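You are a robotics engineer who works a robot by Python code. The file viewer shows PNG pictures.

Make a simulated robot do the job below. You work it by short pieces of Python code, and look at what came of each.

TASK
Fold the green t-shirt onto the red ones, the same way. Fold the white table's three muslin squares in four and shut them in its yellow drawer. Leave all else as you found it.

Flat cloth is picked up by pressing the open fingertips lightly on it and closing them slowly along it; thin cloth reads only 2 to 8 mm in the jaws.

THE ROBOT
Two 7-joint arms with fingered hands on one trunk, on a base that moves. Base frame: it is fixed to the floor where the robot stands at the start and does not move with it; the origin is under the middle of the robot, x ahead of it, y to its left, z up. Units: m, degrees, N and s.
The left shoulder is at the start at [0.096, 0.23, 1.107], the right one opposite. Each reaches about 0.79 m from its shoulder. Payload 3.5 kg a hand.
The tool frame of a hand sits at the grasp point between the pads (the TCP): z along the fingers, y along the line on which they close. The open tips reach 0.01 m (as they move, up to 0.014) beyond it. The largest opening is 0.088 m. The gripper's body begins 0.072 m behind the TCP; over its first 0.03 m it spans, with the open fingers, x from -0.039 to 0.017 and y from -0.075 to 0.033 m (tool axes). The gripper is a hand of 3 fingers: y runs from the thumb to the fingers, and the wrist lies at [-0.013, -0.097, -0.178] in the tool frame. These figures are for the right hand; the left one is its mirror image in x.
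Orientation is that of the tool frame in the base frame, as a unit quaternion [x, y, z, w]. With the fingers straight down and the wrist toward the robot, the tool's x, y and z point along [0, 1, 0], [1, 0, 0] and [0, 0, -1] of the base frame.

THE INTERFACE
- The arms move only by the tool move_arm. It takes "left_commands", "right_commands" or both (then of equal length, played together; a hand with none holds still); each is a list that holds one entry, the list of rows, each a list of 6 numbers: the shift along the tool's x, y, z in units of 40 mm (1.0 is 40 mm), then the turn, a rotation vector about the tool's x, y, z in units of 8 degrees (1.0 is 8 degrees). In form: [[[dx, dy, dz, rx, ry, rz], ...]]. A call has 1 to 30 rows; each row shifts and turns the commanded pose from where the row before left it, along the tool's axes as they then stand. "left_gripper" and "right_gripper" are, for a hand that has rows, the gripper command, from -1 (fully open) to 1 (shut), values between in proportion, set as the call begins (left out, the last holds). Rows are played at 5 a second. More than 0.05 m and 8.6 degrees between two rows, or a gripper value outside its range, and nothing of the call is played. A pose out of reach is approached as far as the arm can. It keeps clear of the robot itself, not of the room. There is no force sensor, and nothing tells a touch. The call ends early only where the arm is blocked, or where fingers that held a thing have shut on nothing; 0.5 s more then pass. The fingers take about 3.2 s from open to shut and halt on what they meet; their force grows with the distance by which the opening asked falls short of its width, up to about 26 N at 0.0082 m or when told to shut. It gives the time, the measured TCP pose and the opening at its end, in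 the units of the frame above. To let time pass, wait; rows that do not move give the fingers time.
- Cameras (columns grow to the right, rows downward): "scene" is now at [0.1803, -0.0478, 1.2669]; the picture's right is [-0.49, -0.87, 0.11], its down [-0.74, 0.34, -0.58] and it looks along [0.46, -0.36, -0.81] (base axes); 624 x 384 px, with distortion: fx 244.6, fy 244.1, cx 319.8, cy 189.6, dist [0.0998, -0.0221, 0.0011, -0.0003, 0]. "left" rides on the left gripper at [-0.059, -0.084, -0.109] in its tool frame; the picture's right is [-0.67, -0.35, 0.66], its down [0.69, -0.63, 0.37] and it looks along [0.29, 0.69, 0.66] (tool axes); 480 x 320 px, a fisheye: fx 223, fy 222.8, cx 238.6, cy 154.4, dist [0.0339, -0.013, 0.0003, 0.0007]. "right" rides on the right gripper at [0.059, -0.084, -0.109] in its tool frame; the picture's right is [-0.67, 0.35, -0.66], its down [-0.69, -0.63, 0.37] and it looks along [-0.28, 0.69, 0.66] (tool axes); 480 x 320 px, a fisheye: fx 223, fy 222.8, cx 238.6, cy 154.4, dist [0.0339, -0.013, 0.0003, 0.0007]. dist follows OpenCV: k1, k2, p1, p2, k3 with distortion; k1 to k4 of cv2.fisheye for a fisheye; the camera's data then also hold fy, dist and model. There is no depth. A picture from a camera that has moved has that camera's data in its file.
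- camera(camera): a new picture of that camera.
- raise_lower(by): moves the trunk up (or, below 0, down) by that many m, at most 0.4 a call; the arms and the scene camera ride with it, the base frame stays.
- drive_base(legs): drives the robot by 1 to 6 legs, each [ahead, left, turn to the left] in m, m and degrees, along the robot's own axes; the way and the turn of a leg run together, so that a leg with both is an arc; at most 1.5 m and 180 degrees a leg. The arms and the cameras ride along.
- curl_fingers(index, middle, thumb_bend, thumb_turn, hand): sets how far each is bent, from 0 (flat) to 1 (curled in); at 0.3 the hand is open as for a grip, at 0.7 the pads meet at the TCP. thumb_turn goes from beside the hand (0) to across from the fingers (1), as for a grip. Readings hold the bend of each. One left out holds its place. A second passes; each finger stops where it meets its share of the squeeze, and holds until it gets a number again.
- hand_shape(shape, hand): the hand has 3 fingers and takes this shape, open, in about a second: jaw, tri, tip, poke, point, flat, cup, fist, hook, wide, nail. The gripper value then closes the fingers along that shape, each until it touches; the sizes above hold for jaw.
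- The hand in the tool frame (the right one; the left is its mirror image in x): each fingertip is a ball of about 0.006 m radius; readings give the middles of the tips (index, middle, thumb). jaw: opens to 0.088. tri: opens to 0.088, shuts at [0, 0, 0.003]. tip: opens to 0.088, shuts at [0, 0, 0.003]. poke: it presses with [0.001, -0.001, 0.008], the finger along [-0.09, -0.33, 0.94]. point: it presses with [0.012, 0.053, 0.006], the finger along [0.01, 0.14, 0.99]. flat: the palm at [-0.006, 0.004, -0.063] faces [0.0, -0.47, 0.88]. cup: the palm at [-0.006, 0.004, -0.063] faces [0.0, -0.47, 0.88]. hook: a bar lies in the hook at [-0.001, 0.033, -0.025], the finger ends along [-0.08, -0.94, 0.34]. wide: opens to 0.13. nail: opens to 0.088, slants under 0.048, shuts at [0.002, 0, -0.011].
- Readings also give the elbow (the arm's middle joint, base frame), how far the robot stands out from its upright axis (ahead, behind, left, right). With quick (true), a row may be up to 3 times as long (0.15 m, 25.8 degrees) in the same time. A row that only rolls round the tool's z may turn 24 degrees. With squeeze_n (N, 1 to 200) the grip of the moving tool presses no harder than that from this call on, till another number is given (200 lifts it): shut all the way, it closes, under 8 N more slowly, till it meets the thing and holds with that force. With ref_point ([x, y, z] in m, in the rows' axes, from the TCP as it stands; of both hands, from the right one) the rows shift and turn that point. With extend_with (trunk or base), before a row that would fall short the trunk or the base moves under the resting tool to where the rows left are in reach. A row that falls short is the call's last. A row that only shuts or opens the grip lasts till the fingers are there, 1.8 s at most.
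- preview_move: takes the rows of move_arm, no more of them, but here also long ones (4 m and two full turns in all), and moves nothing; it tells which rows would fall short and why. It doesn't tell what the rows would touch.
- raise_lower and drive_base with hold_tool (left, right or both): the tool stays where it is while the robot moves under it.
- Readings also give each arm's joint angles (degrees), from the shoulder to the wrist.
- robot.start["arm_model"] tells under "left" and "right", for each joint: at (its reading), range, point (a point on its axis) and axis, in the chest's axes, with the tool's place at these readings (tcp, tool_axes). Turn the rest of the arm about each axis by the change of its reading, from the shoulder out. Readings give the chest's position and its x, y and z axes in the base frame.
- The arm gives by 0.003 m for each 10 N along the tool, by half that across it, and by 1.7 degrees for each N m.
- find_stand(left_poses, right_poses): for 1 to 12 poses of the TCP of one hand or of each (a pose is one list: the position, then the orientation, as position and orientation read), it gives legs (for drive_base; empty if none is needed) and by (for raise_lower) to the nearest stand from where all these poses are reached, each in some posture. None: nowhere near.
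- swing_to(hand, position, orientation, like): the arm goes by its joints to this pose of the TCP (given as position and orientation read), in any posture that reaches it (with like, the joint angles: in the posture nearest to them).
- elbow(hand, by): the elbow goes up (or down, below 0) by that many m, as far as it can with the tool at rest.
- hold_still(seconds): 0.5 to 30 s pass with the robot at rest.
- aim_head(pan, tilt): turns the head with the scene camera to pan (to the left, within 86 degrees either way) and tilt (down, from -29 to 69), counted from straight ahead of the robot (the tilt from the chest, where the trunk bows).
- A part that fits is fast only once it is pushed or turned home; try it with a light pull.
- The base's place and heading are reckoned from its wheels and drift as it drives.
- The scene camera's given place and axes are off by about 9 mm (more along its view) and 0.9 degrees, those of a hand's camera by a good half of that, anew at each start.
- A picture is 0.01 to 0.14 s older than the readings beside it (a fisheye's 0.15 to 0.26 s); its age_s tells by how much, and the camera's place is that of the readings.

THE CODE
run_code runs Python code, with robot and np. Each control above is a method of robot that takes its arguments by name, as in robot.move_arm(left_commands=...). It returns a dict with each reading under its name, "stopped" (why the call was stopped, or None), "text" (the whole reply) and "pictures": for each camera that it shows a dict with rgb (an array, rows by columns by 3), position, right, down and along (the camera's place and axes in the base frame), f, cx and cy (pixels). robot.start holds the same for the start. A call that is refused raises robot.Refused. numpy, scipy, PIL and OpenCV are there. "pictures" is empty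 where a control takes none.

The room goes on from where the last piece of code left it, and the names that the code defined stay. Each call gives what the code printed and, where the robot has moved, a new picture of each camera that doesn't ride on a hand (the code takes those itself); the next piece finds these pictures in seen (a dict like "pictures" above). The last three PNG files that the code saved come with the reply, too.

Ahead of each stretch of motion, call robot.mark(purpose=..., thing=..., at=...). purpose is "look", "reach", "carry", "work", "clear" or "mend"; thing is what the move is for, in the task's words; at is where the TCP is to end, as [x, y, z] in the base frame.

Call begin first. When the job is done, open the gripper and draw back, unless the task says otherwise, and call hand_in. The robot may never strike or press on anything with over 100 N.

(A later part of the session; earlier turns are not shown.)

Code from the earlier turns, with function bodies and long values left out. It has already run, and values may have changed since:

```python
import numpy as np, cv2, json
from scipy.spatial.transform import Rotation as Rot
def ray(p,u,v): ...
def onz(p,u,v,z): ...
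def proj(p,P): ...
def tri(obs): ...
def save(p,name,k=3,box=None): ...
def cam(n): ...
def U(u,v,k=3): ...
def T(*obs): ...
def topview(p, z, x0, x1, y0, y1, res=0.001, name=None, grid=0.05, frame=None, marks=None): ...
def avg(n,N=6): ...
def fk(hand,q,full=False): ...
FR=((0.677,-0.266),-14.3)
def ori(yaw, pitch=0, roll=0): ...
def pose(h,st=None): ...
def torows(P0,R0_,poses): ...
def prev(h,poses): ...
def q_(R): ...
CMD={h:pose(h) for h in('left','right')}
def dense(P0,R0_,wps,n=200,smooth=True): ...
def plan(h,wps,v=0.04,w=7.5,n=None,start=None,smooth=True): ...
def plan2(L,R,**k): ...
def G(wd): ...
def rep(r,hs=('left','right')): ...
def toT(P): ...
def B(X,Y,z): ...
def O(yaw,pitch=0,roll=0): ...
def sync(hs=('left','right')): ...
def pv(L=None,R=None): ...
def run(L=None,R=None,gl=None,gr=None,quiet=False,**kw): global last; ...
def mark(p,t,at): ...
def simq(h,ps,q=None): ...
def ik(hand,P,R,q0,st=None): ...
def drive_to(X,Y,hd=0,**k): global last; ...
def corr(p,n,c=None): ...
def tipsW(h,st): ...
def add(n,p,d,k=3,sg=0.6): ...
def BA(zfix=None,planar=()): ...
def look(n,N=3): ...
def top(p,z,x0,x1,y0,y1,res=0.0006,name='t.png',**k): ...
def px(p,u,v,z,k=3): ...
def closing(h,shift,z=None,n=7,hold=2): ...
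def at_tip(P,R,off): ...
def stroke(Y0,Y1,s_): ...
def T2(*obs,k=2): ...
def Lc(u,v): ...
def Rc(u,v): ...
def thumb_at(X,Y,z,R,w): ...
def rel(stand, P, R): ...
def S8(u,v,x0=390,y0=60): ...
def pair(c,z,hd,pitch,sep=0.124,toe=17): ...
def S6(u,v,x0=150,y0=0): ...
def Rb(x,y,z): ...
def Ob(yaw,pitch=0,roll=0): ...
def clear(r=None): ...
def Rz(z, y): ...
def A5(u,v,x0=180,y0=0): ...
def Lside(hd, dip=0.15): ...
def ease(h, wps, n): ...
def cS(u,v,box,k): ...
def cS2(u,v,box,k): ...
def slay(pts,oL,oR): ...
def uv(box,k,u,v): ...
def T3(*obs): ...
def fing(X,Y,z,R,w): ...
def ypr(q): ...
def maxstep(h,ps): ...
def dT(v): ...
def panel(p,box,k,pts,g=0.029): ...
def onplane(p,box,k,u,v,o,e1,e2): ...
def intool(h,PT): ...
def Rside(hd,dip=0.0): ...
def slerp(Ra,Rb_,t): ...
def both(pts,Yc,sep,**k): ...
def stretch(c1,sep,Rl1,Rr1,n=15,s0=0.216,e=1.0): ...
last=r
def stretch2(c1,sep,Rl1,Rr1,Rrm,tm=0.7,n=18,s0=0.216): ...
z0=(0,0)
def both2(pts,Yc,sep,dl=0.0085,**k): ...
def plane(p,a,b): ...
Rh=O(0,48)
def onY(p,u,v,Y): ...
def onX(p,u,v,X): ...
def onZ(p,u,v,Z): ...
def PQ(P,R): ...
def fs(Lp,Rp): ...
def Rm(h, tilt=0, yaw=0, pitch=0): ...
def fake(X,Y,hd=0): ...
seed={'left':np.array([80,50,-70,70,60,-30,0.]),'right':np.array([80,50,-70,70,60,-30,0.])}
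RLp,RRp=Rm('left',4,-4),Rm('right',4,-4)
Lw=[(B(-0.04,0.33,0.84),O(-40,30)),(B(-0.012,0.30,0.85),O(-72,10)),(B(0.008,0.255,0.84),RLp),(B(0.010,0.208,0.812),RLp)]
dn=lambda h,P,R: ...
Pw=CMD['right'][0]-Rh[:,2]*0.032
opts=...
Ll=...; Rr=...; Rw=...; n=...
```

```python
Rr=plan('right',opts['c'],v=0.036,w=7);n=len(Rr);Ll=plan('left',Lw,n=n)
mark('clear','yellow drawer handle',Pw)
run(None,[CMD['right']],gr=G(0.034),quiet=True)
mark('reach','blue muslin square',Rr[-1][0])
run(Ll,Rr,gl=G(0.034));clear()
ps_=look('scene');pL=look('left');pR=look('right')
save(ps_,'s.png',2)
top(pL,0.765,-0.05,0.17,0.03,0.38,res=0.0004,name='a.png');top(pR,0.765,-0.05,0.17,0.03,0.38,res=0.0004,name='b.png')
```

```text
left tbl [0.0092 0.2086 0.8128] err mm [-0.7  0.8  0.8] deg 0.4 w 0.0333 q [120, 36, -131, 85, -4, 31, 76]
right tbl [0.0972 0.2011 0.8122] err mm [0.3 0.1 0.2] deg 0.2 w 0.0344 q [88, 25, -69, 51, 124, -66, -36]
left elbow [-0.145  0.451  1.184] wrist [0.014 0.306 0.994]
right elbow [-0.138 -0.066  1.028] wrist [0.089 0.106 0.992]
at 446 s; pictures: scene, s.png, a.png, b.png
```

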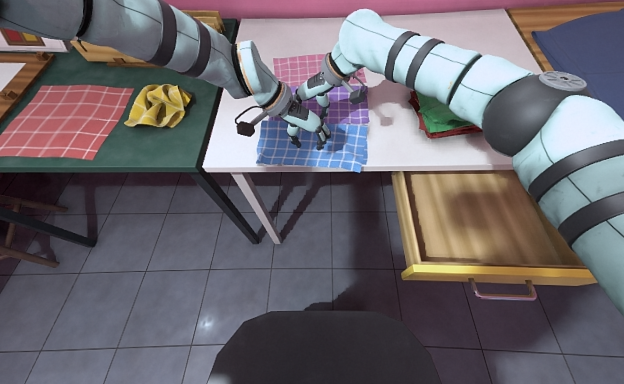

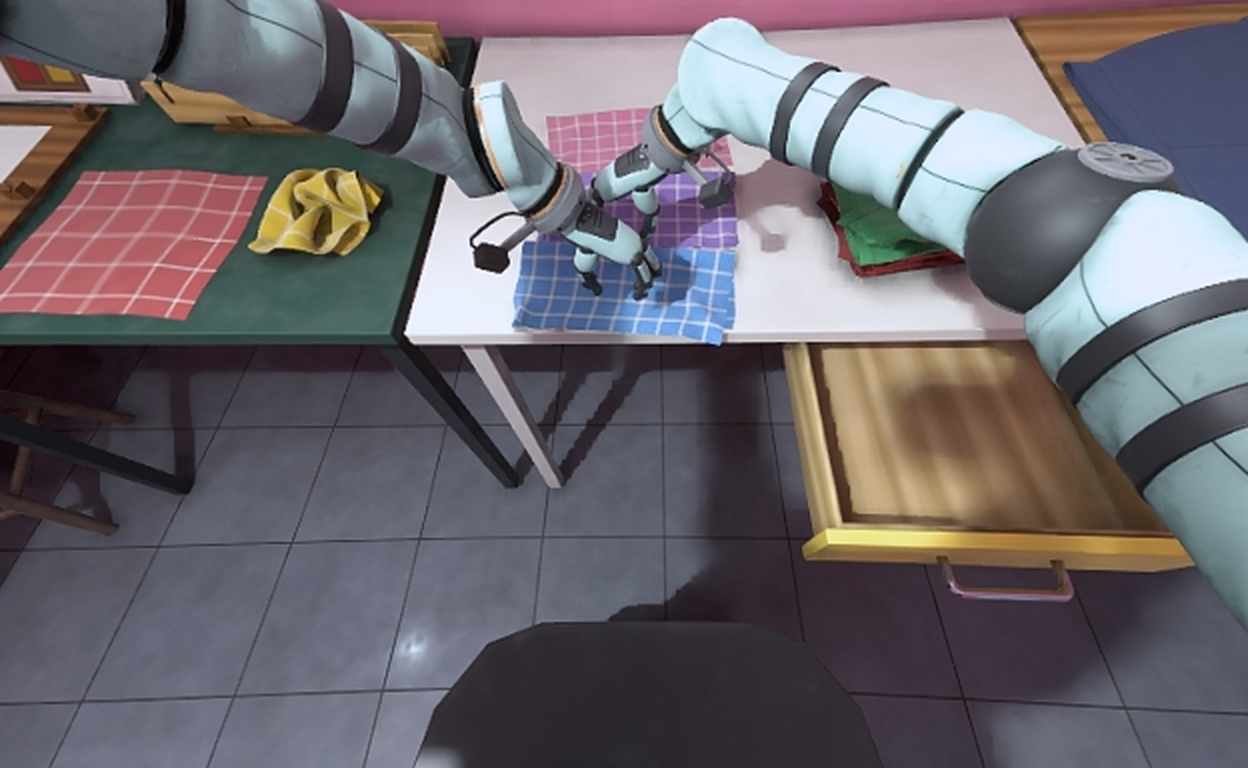

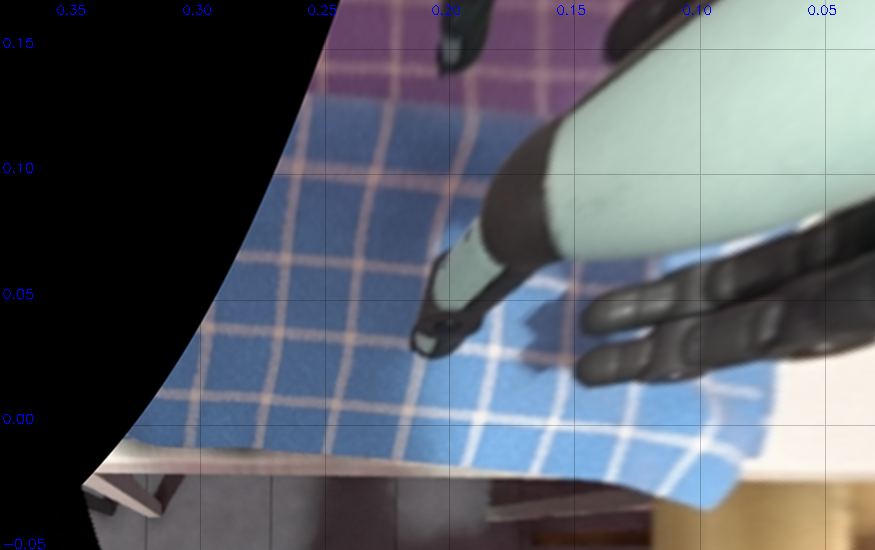

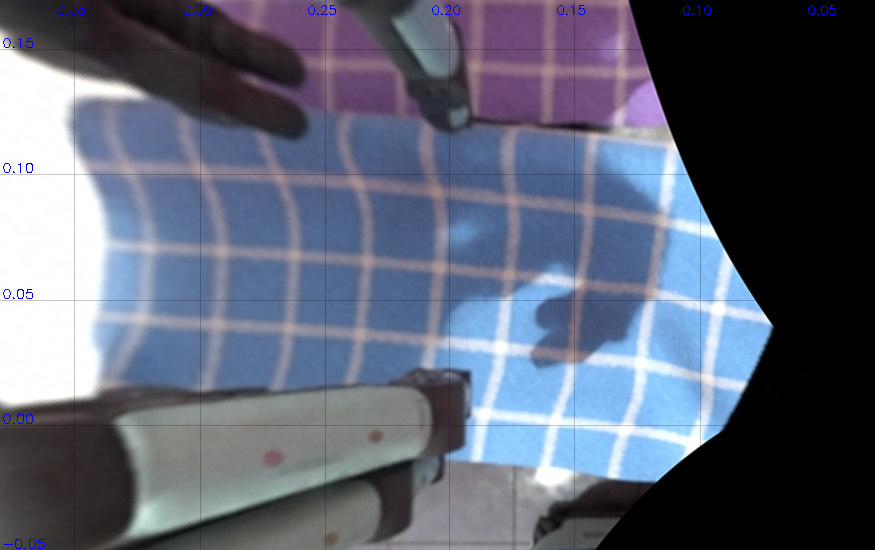

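```python
PL,PR=B(0.011,0.207,0.768),B(0.094,0.200,0.768)
mark('reach','blue muslin square',PR)
run(ease('left',[(PL,RLp)],5),ease('right',[(PR,RRp)],5))
print(last['left_fingertips'],last['right_fingertips'])
mark('work','blue muslin square',PR+[0,0,0.05])
run(closing('left',0),closing('right',0),gl=1.0,gr=1.0)
up=np.array([0,0,1.])
run(ease('left',[(PL+0.05*up,RLp)],6),ease('right',[(PR+0.05*up,RRp)],6))
ps_=look('scene');pL=look('left');pR=look('right')
save(ps_,'s.png',5,(230,80,400,190));save(pL,'l.png',2);save(pR,'r.png',2)
```

```text
left tbl [0.0098 0.2071 0.7714] err mm [-1.1  0.4  3.4] deg 0.3 w 0.0337 q [113, 34, -130, 80, -4, 30, 74]
right tbl [0.0943 0.2004 0.7701] err mm [0.4 0.3 2.1] deg 0.1 w 0.0344 q [85, 22, -70, 46, 123, -62, -42]
[[-0.0052, 0.0232, 0.0037], [0.0099, 0.0233, 0.0026], [-0.0007, -0.0242, 0.002]] [[0.0062, 0.0223, 0.0031], [-0.0086, 0.0226, 0.0032], [0.0003, -0.0243, 0.0021]]
left tbl [0.0104 0.2067 0.7722] err mm [-0.7 -0.2  4.2] deg 0.4 w 0.0 q [113, 34, -130, 80, -4, 30, 74]
right tbl [0.0945 0.2001 0.7709] err mm [0.5 0.  2.9] deg 0.1 w 0.0 q [85, 22, -70, 46, 123, -62, -42]
left tbl [0.0107 0.2079 0.8192] err mm [-0.1  0.9  1.2] deg 0.4 w 0.0 q [120, 37, -131, 85, -4, 32, 76]
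right tbl [0.0946 0.2    0.8182] err mm [ 0.6 -0.2  0.2] deg 0.1 w 0.0 q [88, 26, -69, 53, 124, -66, -35]
at 453 s; pictures: scene, s.png, l.png, r.png
```

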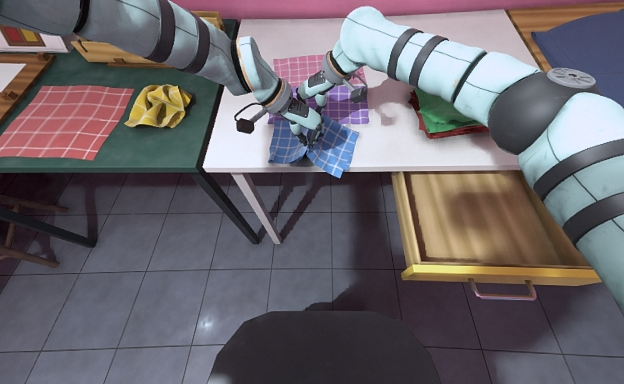

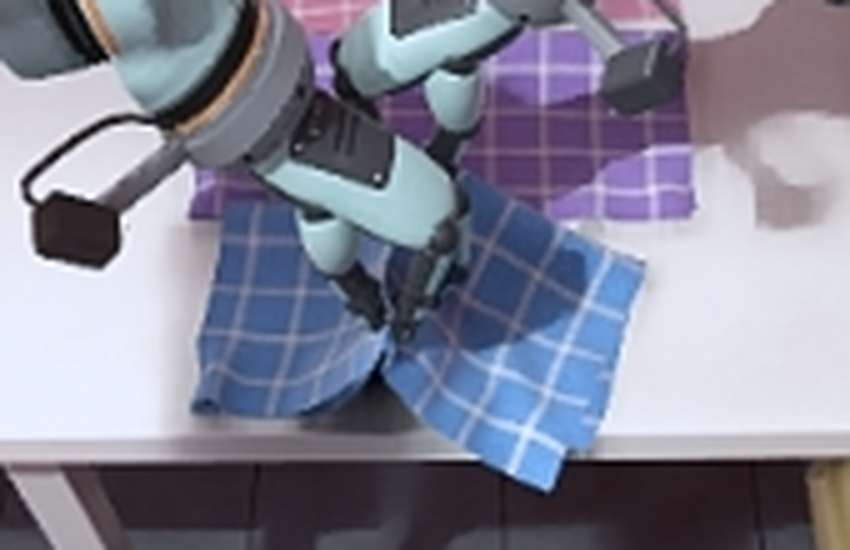

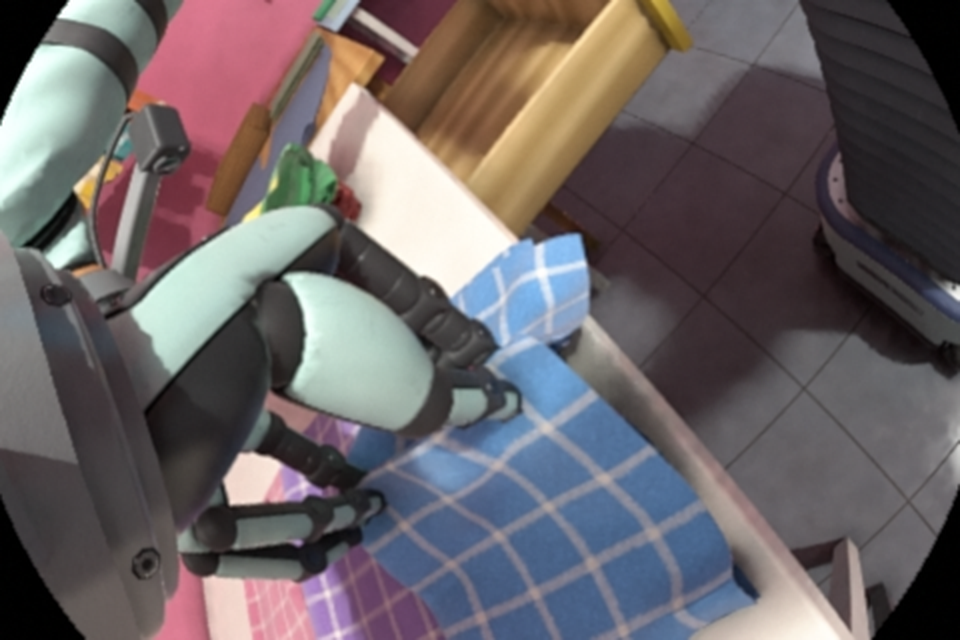

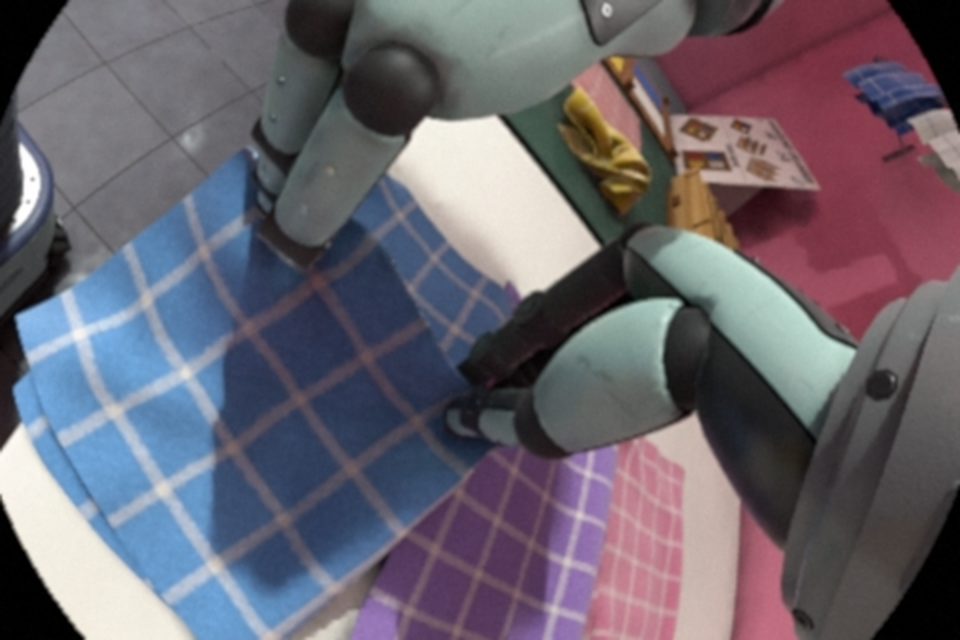

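```python
RL0,RR0=Rm('left'),Rm('right')
Lw=[(B(0.011,0.207,0.87),RLp),(B(0.005,0.205,0.915),RLp),(B(-0.04,0.195,0.925),Rm('left',3,-3)),(B(-0.12,0.16,0.915),Rm('left',1,-1)),(B(-0.165,0.11,0.905),RL0)]
Rw=[(B(0.094,0.200,0.87),RRp),(B(0.088,0.199,0.915),RRp),(B(0.043,0.191,0.925),Rm('right',3,-3)),(B(-0.037,0.158,0.915),Rm('right',1,-1)),(B(-0.082,0.11,0.905),RR0)]
L=ease('left',Lw,22);R=ease('right',Rw,22);print(maxstep('left',L))
if pv(L,R):
    mark('carry','blue muslin square',R[-1][0])
    run(L,R);clear()
    ps_=look('scene');pL=look('left');pR=look('right')
    save(ps_,'s.png',4,(250,100,470,260));save(pL,'l.png',2);save(pR,'r.png',2)
```

```text
(np.float64(0.022672005051285193), np.float64(0.7236679849284849))
every row is in reach
left tbl [-0.1654  0.1111  0.9053] err mm [-0.1  1.2  0.3] deg 0.2 w 0.0 q [144, 32, -126, 119, 13, 6, 101]
right tbl [-0.0826  0.11    0.9057] err mm [-0.6  0.2  0.7] deg 0.2 w 0.0 q [89, 64, -71, 114, 123, -61, -10]
left elbow [-0.204  0.395  1.299] wrist [-0.154  0.21   1.085]
right elbow [-0.199 -0.243  1.104] wrist [-0.072  0.014  1.086]
at 459 s; pictures: scene, s.png, l.png, r.png
```

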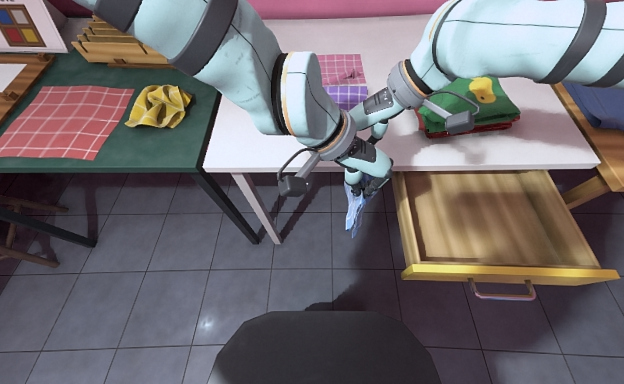

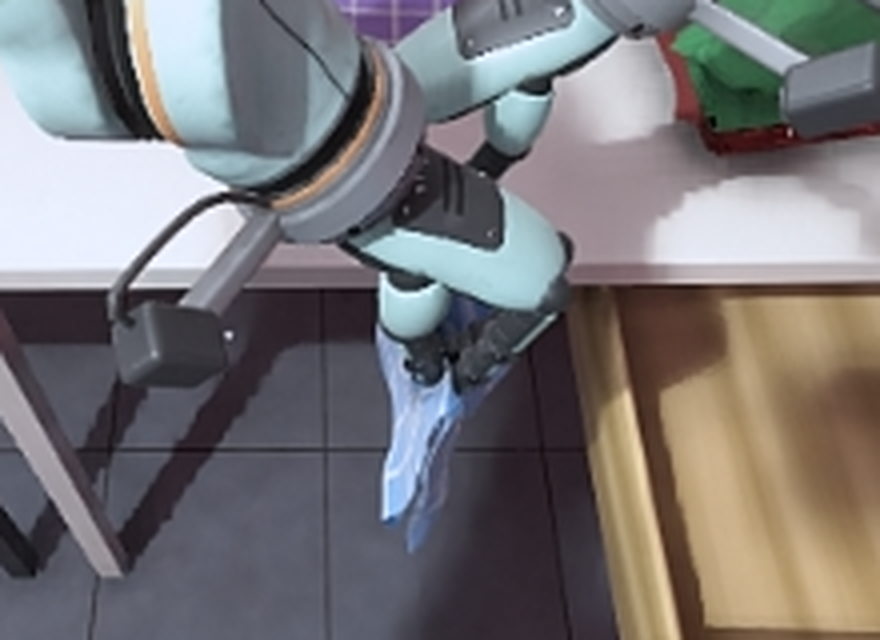

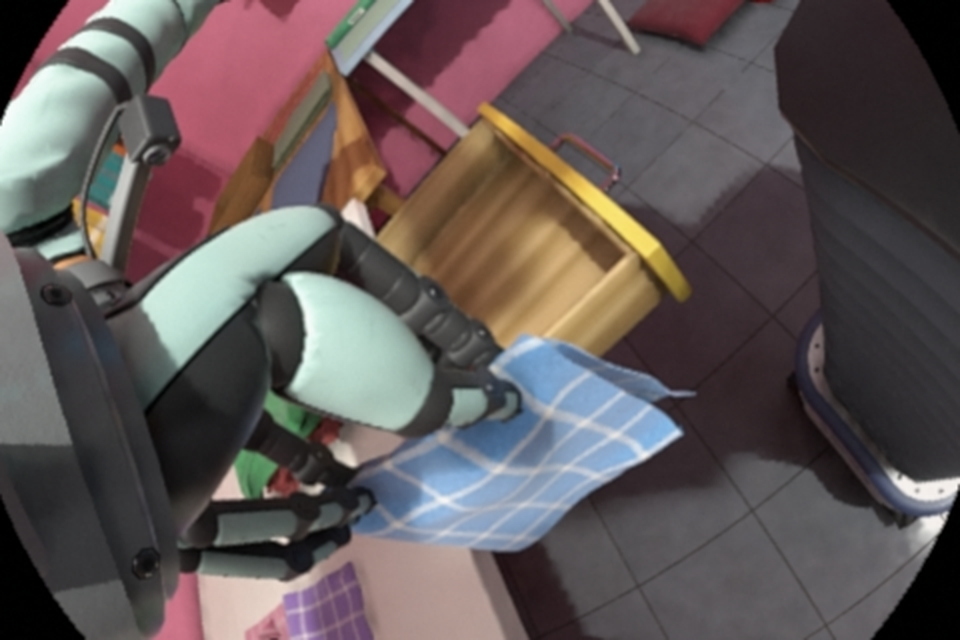

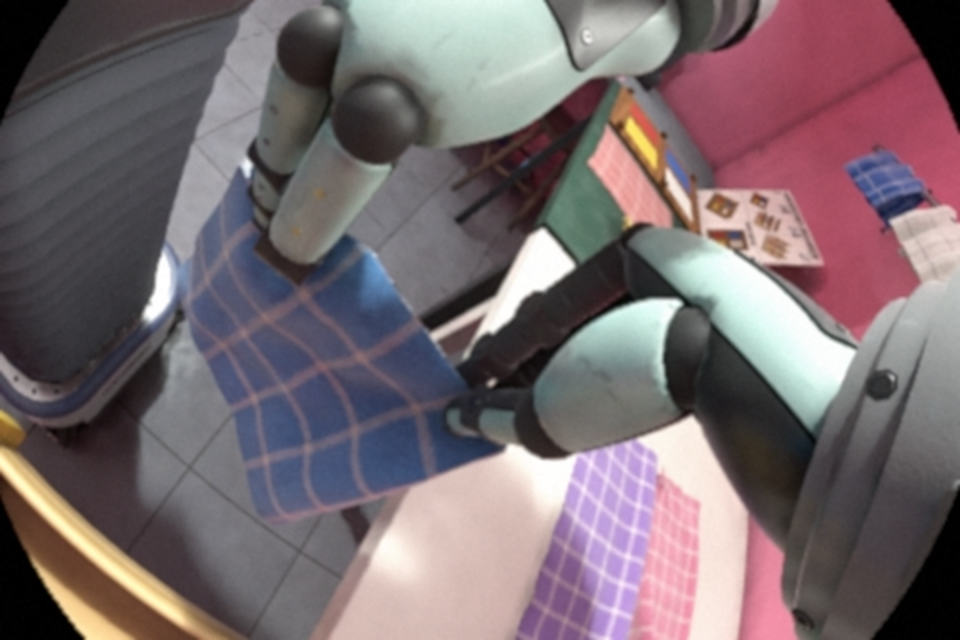

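```python
bx=(250,100,470,260)
print('Lhalf near',T3((ps_,bx,4,385,522),(pL,z0,2,683,432)))
print('Rhalf near',T3((ps_,bx,4,412,552),(pL,z0,2,696,394)))
print('far bottom',T3((pR,z0,2,272,522),(pL,z0,2,520,551)))
print('top near',T3((pR,z0,2,243,160),(pL,z0,2,528,336)))
x,y,h=last['robot x, y, heading'];S=toT([x,y,0])
for u,v in[(745,622),(810,650)]:
    for uu,vv in[(778,45),(780,105),(795,135)]:
        P,r=T3((ps_,z0,2,u,v),(pL,z0,2,uu,vv));print((u,v),(uu,vv),(P-S).round(3),r)
for Y in(0.1,0.05,0.0): print([ (onY(pL,*uv(z0,2,u,v),Y)-S).round(3) for u,v in[(778,45),(780,105),(810,230)]])
```

```text
Lhalf near (array([-0.1913,  0.1329,  0.7948]), array([0.0001, 0.0001]))
Rhalf near (array([-0.2073,  0.1215,  0.7951]), array([0.0009, 0.0009]))
far bottom (array([-0.043 ,  0.0879,  0.7003]), array([0.0299, 0.0299]))
top near (array([-0.1874,  0.1108,  0.9071]), array([0.0013, 0.0013]))
(745, 622) (778, 45) [ 0.209 -0.076  0.901] [0.0122 0.0122]
(745, 622) (780, 105) [ 0.211 -0.082  0.869] [0.0126 0.0126]
(745, 622) (795, 135) [ 0.209 -0.084  0.848] [0.0094 0.0094]
(810, 650) (778, 45) [ 0.188 -0.113  0.872] [0.0008 0.0008]
(810, 650) (780, 105) [ 0.188 -0.125  0.826] [0. 0.]
(810, 650) (795, 135) [ 0.186 -0.128  0.799] [0.0051 0.0051]
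[array([ 0.219, -0.083,  0.907]), array([ 0.227, -0.083,  0.883]), array([ 0.224, -0.083,  0.788])]
[array([ 0.169, -0.133,  0.852]), array([ 0.181, -0.133,  0.816]), array([ 0.176, -0.133,  0.672])]
[array([ 0.119, -0.183,  0.797]), array([ 0.135, -0.183,  0.75 ]), array([ 0.129, -0.183,  0.556])]
at 459 s; pictures: none, as the robot has not moved
```

```python
st=fake(-0.548,-0.09)
for h,X in(('left',-0.165),('right',-0.082)):
    q=np.array(last[h+'_joint angles'])
    for Y,z in[(-0.163,0.905),(-0.28,0.88),(-0.39,0.85),(-0.39,0.81),(-0.30,0.78),(-0.235,0.70),(-0.21,0.665)]:
        q,e,a,el=ik(h,B(X,Y,z),Rm(h),q,st);print(h,Y,z,q.round(0),round(e,4),toT(el).round(2))
mark('carry','blue muslin square',B(-0.09,-0.163,0.905))
drive_to(-0.548,-0.09,0);rep(last)
ps_=look('scene');pL=look('left');pR=look('right')
save(ps_,'s.png',2);save(pL,'l.png',2);save(pR,'r.png',2)
```

```text
left -0.163 0.905 [ 143.   31. -127.  116.   12.    8.  101.] 0.0 [-0.21  0.12  1.29]
left -0.28 0.88 [ 143.   10. -123.   95.   17.   11.  107.] 0.0 [-0.22  0.01  1.26]
left -0.39 0.85 [ 141.  -13. -128.   63.   16.   24.  114.] 0.0 [-0.26 -0.08  1.19]
left -0.39 0.81 [ 135.  -16. -129.   60.   15.   21.  113.] 0.0 [-0.25 -0.08  1.16]
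left -0.3 0.78 [ 128.    0. -125.   84.   12.    5.  108.] 0.0 [-0.2  -0.01  1.17]
left -0.235 0.7 [ 112.    7. -126.   88.    6.   -4.  103.] 0.0 [-0.16  0.04  1.1 ]
left -0.21 0.665 [ 105.    9. -127.   88.    2.   -6.  100.] 0.0 [-0.15  0.06  1.07]
right -0.163 0.905 [ 89.  63. -71. 110. 125. -62. -12.] 0.0 [-0.21 -0.51  1.1 ]
right -0.28 0.88 [ 77.  78. -67. 111. 136. -65. -33.] 0.0 [-0.27 -0.58  1.1 ]
right -0.39 0.85 [ 67.  88. -65. 102. 148. -70. -55.] 0.0 [-0.32 -0.6   1.1 ]
right -0.39 0.81 [ 63.  84. -66. 100. 145. -66. -59.] 0.0 [-0.32 -0.6   1.08]
right -0.3 0.78 [ 66.  74. -70. 104. 129. -56. -46.] 0.0 [-0.27 -0.57  1.05]
right -0.235 0.7 [ 64.  59. -76.  97. 115. -47. -42.] 0.0 [-0.24 -0.53  0.99]
right -0.21 0.665 [ 63.  52. -77.  92. 111. -45. -42.] 0.0 [-0.23 -0.51  0.97]
leg [-0.011 -0.273  0.1  ] stand [-0.549 -0.098  0.   ] 0.1 None
left tbl [-0.1764 -0.167   0.9052] err mm [0. 0. 0.] deg 0.0 w 0.0 q [144, 32, -126, 119, 13, 6, 101]
right tbl [-0.0929 -0.1674  0.9053] err mm [0. 0. 0.] deg 0.0 w 0.0 q [89, 63, -71, 114, 123, -61, -10]
at 463 s; pictures: scene, s.png, l.png, r.png
```

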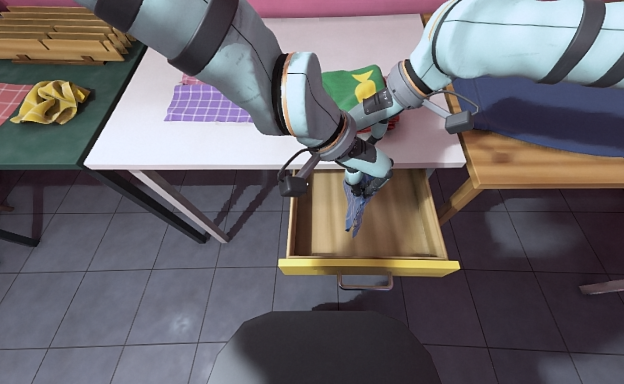

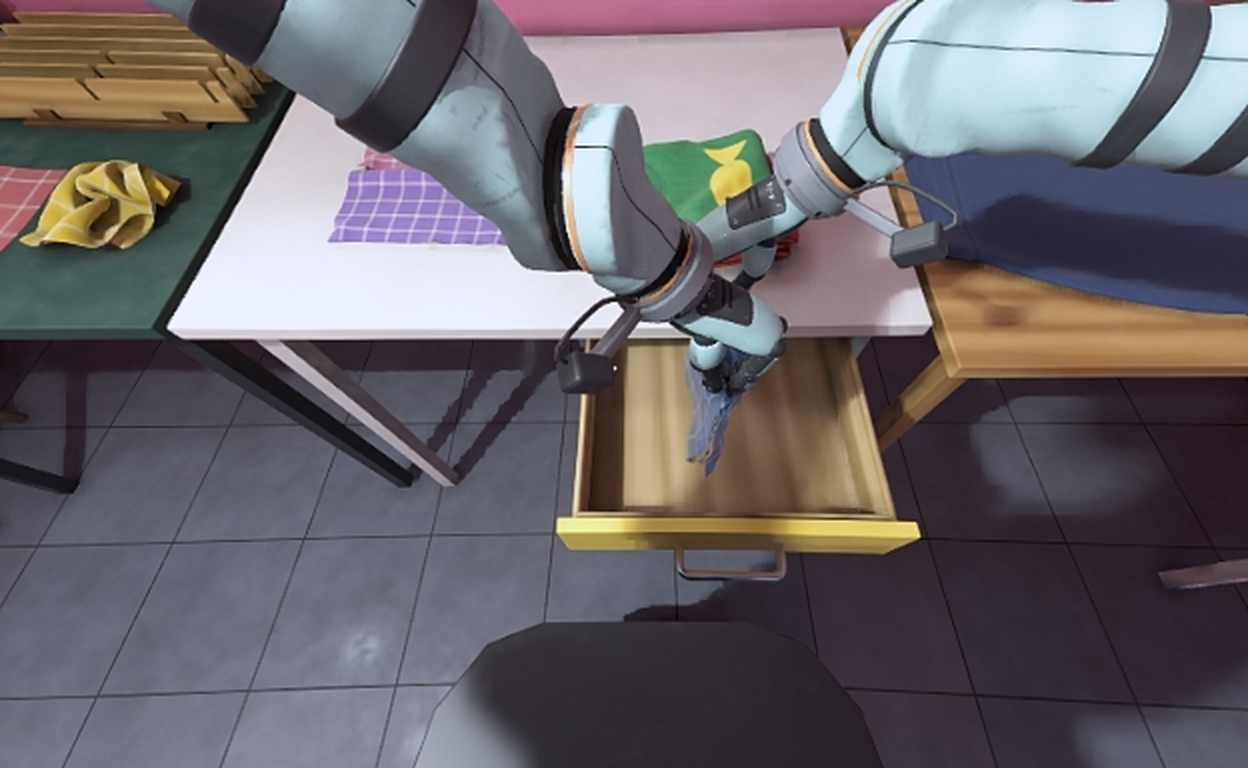

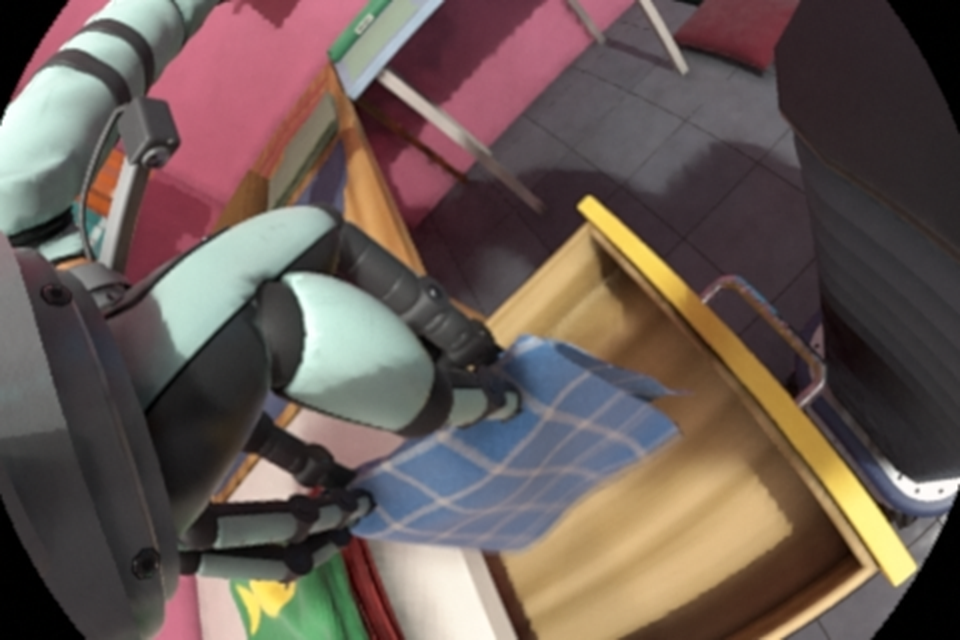

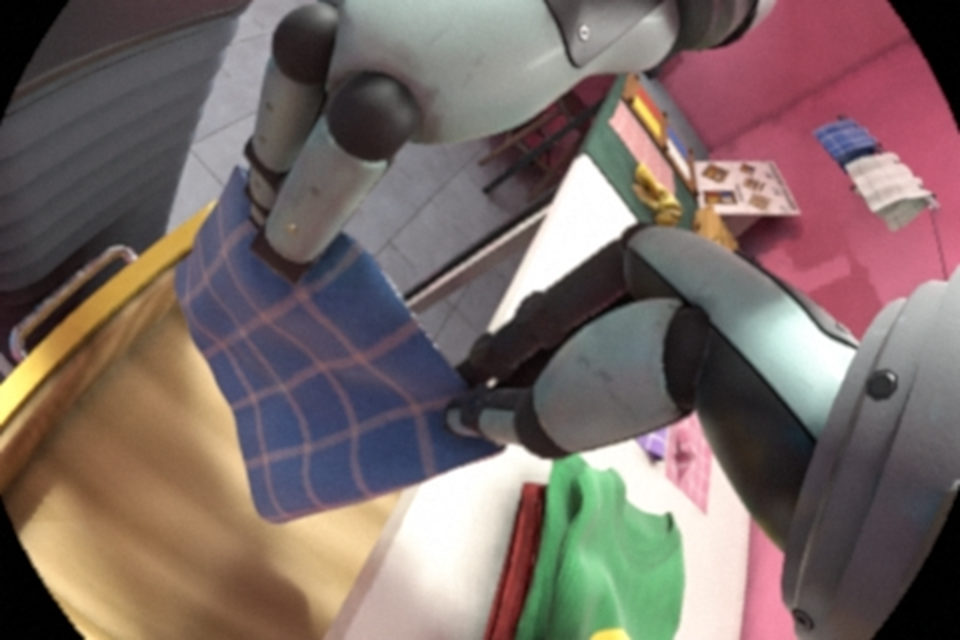

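```python
print('front outer L',T3((ps_,z0,2,557,532),(pL,z0,2,917,569)))
print('front inner L',T3((ps_,z0,2,559,518),(pL,z0,2,897,586)))
print('front outer R',T3((ps_,z0,2,920,536),(pL,z0,2,588,195)))
print('front inner R',T3((ps_,z0,2,916,522),(pL,z0,2,577,206)))
print('inner top L',T3((ps_,z0,2,583,513),(pL,z0,2,862,565)))
print('inner top R',T3((ps_,z0,2,885,516),(pL,z0,2,592,230)))
for Y in(-0.355,-0.36,-0.365): print('floor R',onY(pL,*uv(z0,2,603,282),Y))
print('table edge',px(ps_,400,328,0.76,2),px(ps_,930,323,0.76,2),'wood corner',px(ps_,950,365,0.76,2))
save(ps_,'a.png',5,(270,160,480,300));save(pL,'b.png',5,(240,80,400,200))
```

```text
front outer L (array([-0.2562, -0.0062,  0.7344]), array([0.0005, 0.0005]))
front inner L (array([-0.2425, -0.0072,  0.7362]), array([0.0002, 0.0002]))
front outer R (array([-0.259 , -0.37  ,  0.7379]), array([0.0003, 0.0003]))
front inner R (array([-0.2453, -0.3703,  0.7376]), array([0.0002, 0.0002]))
inner top L (array([-0.2334, -0.0289,  0.72  ]), array([0.0008, 0.0008]))
inner top R (array([-0.2388, -0.3448,  0.7301]), array([0.0009, 0.0009]))
floor R [-0.2122 -0.355   0.6528]
floor R [-0.2118 -0.36    0.6462]
floor R [-0.2115 -0.365   0.6397]
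table edge [-0.0161  0.1993  0.76  ] [-0.0175 -0.4379  0.76  ] wood corner [-0.0756 -0.4434  0.76  ]
at 463 s; pictures: a.png, b.png
```

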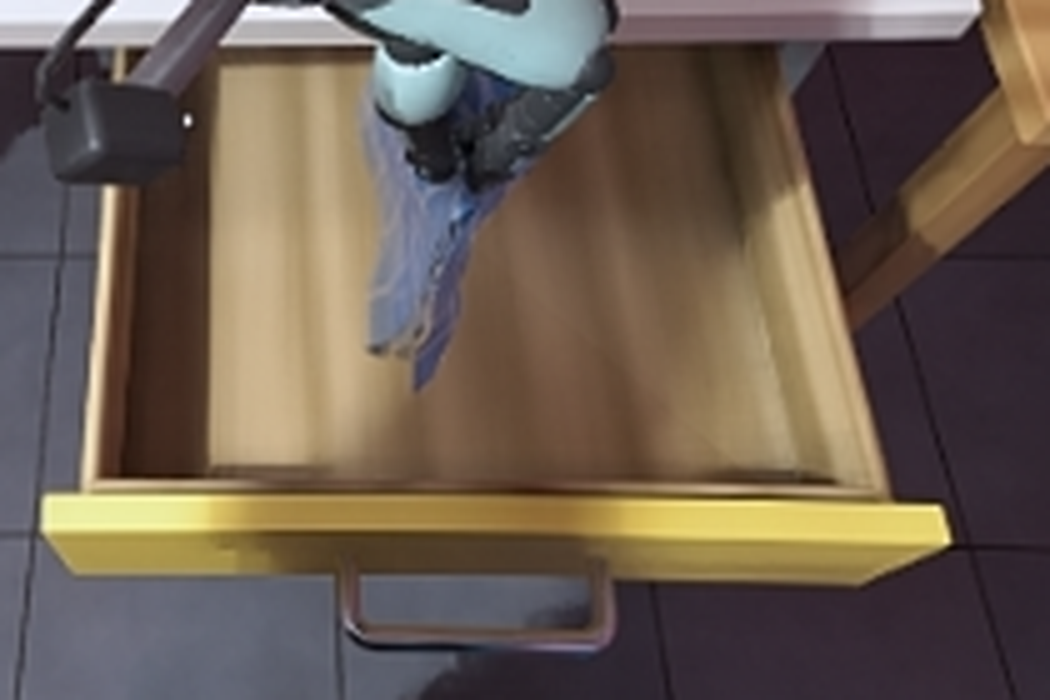

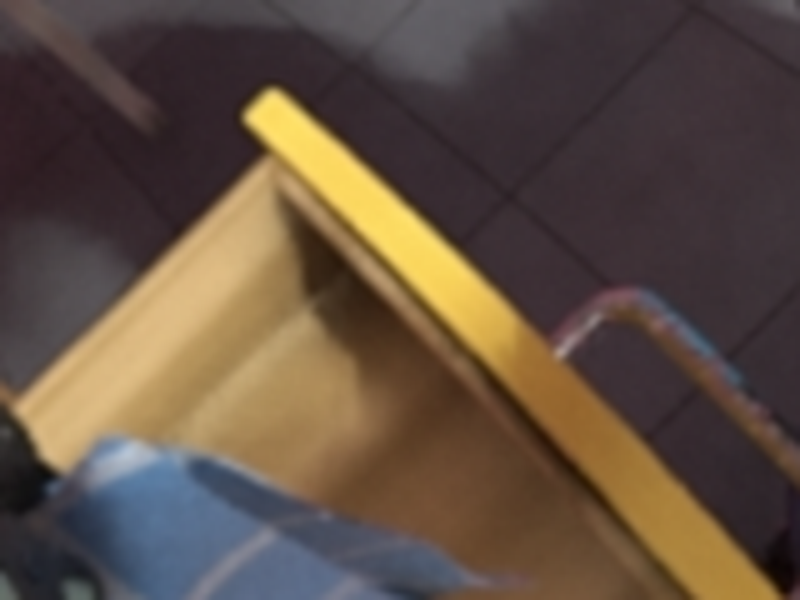

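```python
def mid(pts,Xn=-0.170,Xf=-0.087):
    return [(B(Xn,Y,z),RL0) for Y,z in pts],[(B(Xf,Y,z),RR0) for Y,z in pts]
def chain(*segs):
    # segs: (Lw,Rw,n) eased one after the other
    sv=dict(CMD);L=[];R=[]
    for Lw,Rw,n in segs:
        l=ease('left',Lw,n);r=ease('right',Rw,n);L+=l;R+=r;CMD['left']=l[-1];CMD['right']=r[-1]
    CMD.update(sv);return L,R
L,R=chain(mid([(-0.28,0.885),(-0.37,0.868),(-0.393,0.845),(-0.392,0.815)])+(14,),mid([(-0.345,0.806),(-0.29,0.780),(-0.255,0.74),(-0.226,0.70)])+(15,))
print(maxstep('left',L))
if pv(L,R):
    mark('carry','blue muslin square',R[-1][0])
    run(L,R);clear()
    ps_=look('scene');pL=look('left');pR=look('right')
    save(ps_,'s.png',5,(270,140,480,300));save(pL,'l.png',2);save(pR,'r.png',2)
```

```text
(np.float64(0.029319847139729044), np.float64(0.03191997740869895))
left hand would fall short: row 8, 9, 10, 11, 12, 13 (row 8: the arm would meet the robot's body; short by 0.007 m and 0.0 degrees; another posture of the arm reaches the last pose; with extend_with the robot looks for a place from which the rows are in reach)
at 463 s; pictures: scene
```

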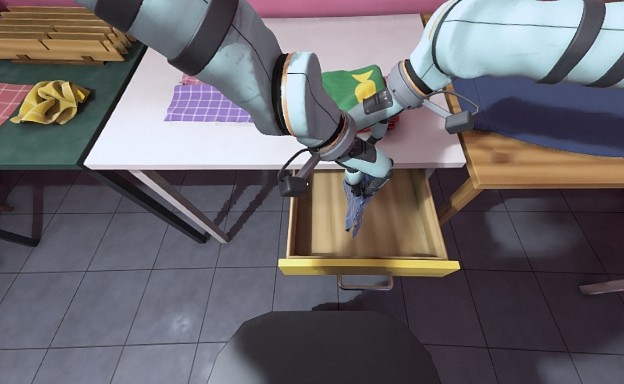

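```python
def mid(pts,Xn=-0.170,Xf=-0.087):
    # lean>0: fingertips point to the right (-Y)
    return [(B(Xn,Y,z),O(-90,ph)) for Y,z,ph in pts],[(B(Xf,Y,z),O(90,-ph)) for Y,z,ph in pts]
for ph in(10,15,20):
    L,R=chain(mid([(-0.28,0.885,ph*.6),(-0.37,0.868,ph),(-0.393,0.845,ph),(-0.392,0.815,ph)])+(14,),mid([(-0.345,0.806,ph),(-0.29,0.780,ph*.8),(-0.255,0.74,10),(-0.226,0.70,8)])+(15,))
    print(ph,maxstep('left',L))
    if pv(L,R): break
else: raise SystemExit
mark('carry','blue muslin square',R[-1][0])
run(L,R);clear()
ps_=look('scene');pL=look('left');pR=look('right')
save(ps_,'s.png',5,(270,140,480,300));save(pL,'l.png',2);save(pR,'r.png',2)
```

```text
10 (np.float64(0.02931984713972905), np.float64(1.5283406676888986))
left hand would fall short: row 9, 10, 11, 12, 13, 14 (row 9: the arm would meet the robot's body; short by 0.009 m and 0.0 degrees; another posture of the arm reaches the last pose; with extend_with the robot looks for a place from which the rows are in reach)
15 (np.float64(0.029319847139729058), np.float64(2.2940576487725126))
every row is in reach
left tbl [-0.1695 -0.226   0.6992] err mm [ 0.5 -0.1 -0.8] deg 0.4 w 0.0 q [90, 22, -104, 95, 56, -18, 31]
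right tbl [-0.087  -0.2258  0.6995] err mm [ 0.   0.2 -0.5] deg 0.2 w 0.0 q [69, 56, -79, 100, 103, -52, -24]
left elbow [-0.152  0.14   1.016] wrist [-0.159 -0.104  0.863]
right elbow [-0.222 -0.518  1.   ] wrist [-0.076 -0.296  0.892]
at 471 s; pictures: scene, s.png, l.png, r.png
```

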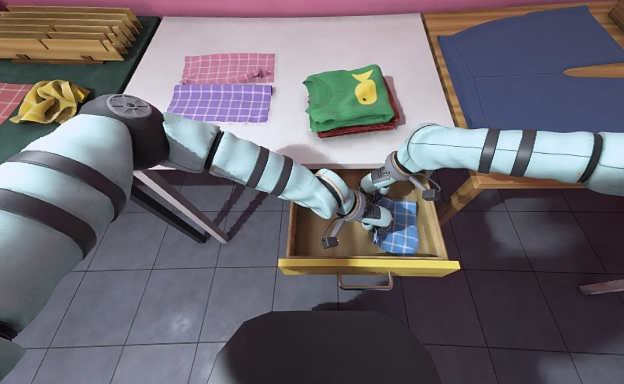

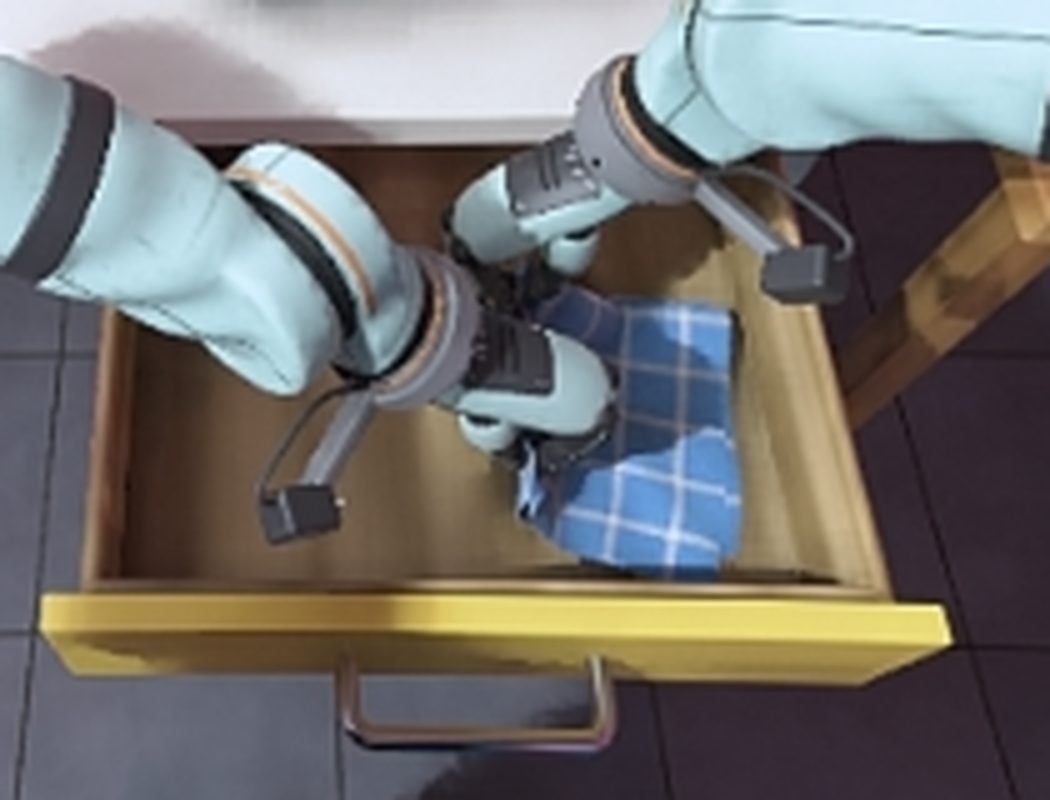

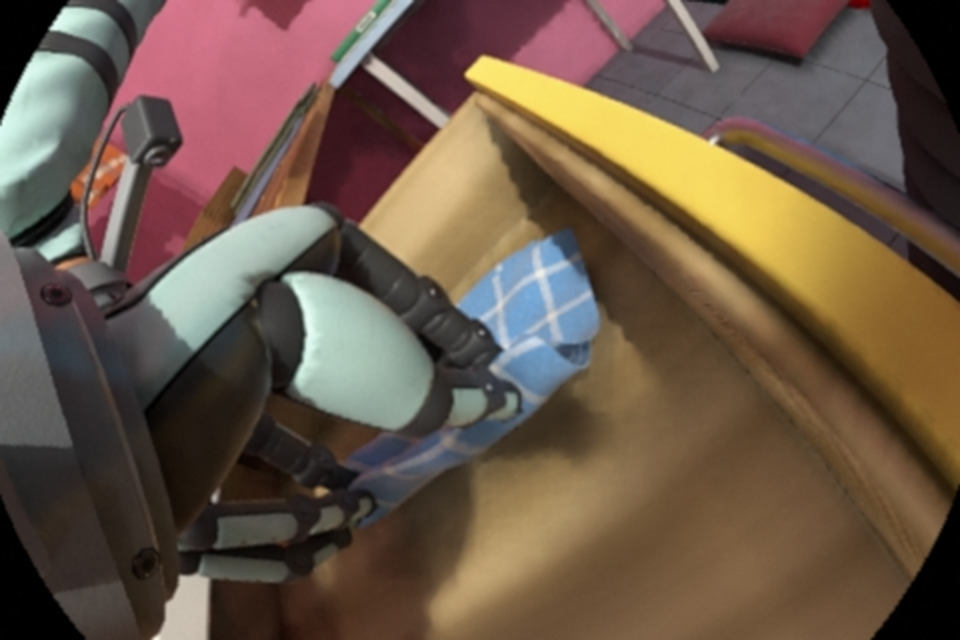

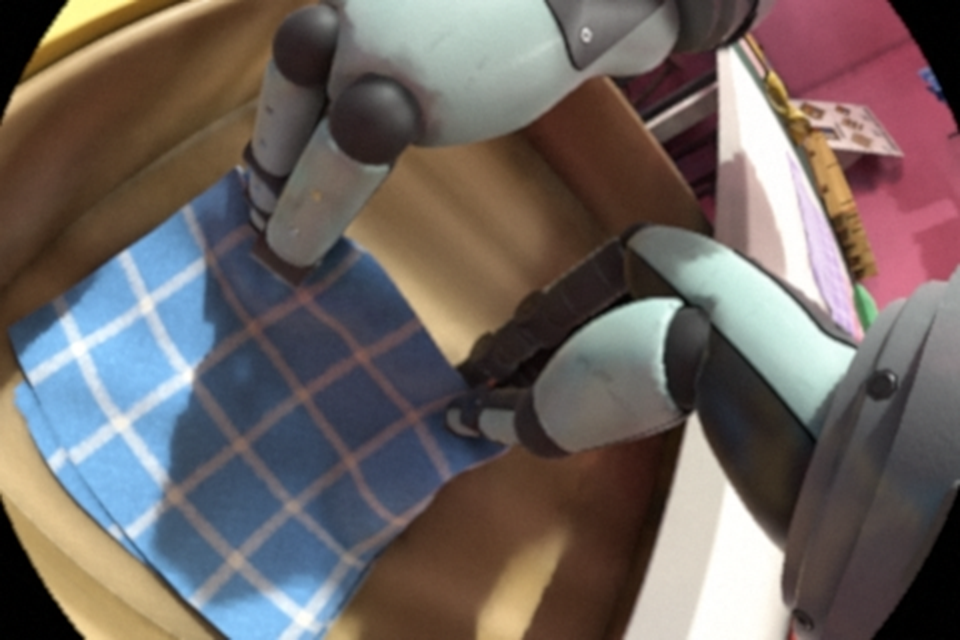

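```python
L,R=chain(mid([(-0.208,0.688,9),(-0.198,0.678,10)])+(5,))
if pv(L,R):
    run(L,R)
    mark('clear','blue muslin square',B(-0.087,-0.15,0.80))
    run([CMD['left']]*3,[CMD['right']]*3,gl=G(0.034),gr=G(0.034),quiet=True)
    L,R=chain(mid([(-0.190,0.690,10),(-0.18,0.72,8),(-0.15,0.80,3)])+(9,))
    run(L,R);clear()
    ps_=look('scene');pL=look('left');pR=look('right')
    save(ps_,'s.png',5,(270,140,480,300));save(pL,'l.png',2);save(pR,'r.png',2)
```

```text
every row is in reach
left tbl [-0.1695 -0.1982  0.6782] err mm [ 0.4 -0.3  0.2] deg 0.2 w 0.0 q [85, 27, -105, 96, 52, -14, 28]
right tbl [-0.0873 -0.1981  0.678 ] err mm [-0.3 -0.  -0. ] deg 0.3 w 0.0 q [69, 49, -81, 97, 98, -52, -19]
left tbl [-0.1697 -0.1506  0.7999] err mm [ 0.2 -0.6 -0.1] deg 0.1 w 0.034 q [109, 39, -110, 116, 69, -19, 32]
right tbl [-0.0867 -0.1504  0.7998] err mm [ 0.2 -0.4 -0.2] deg 0.1 w 0.0337 q [79, 53, -75, 107, 107, -57, -10]
left elbow [-0.151  0.193  1.138] wrist [-0.159 -0.042  0.974]
right elbow [-0.194 -0.493  1.039] wrist [-0.076 -0.237  0.985]
at 476 s; pictures: scene, s.png, l.png, r.png
```

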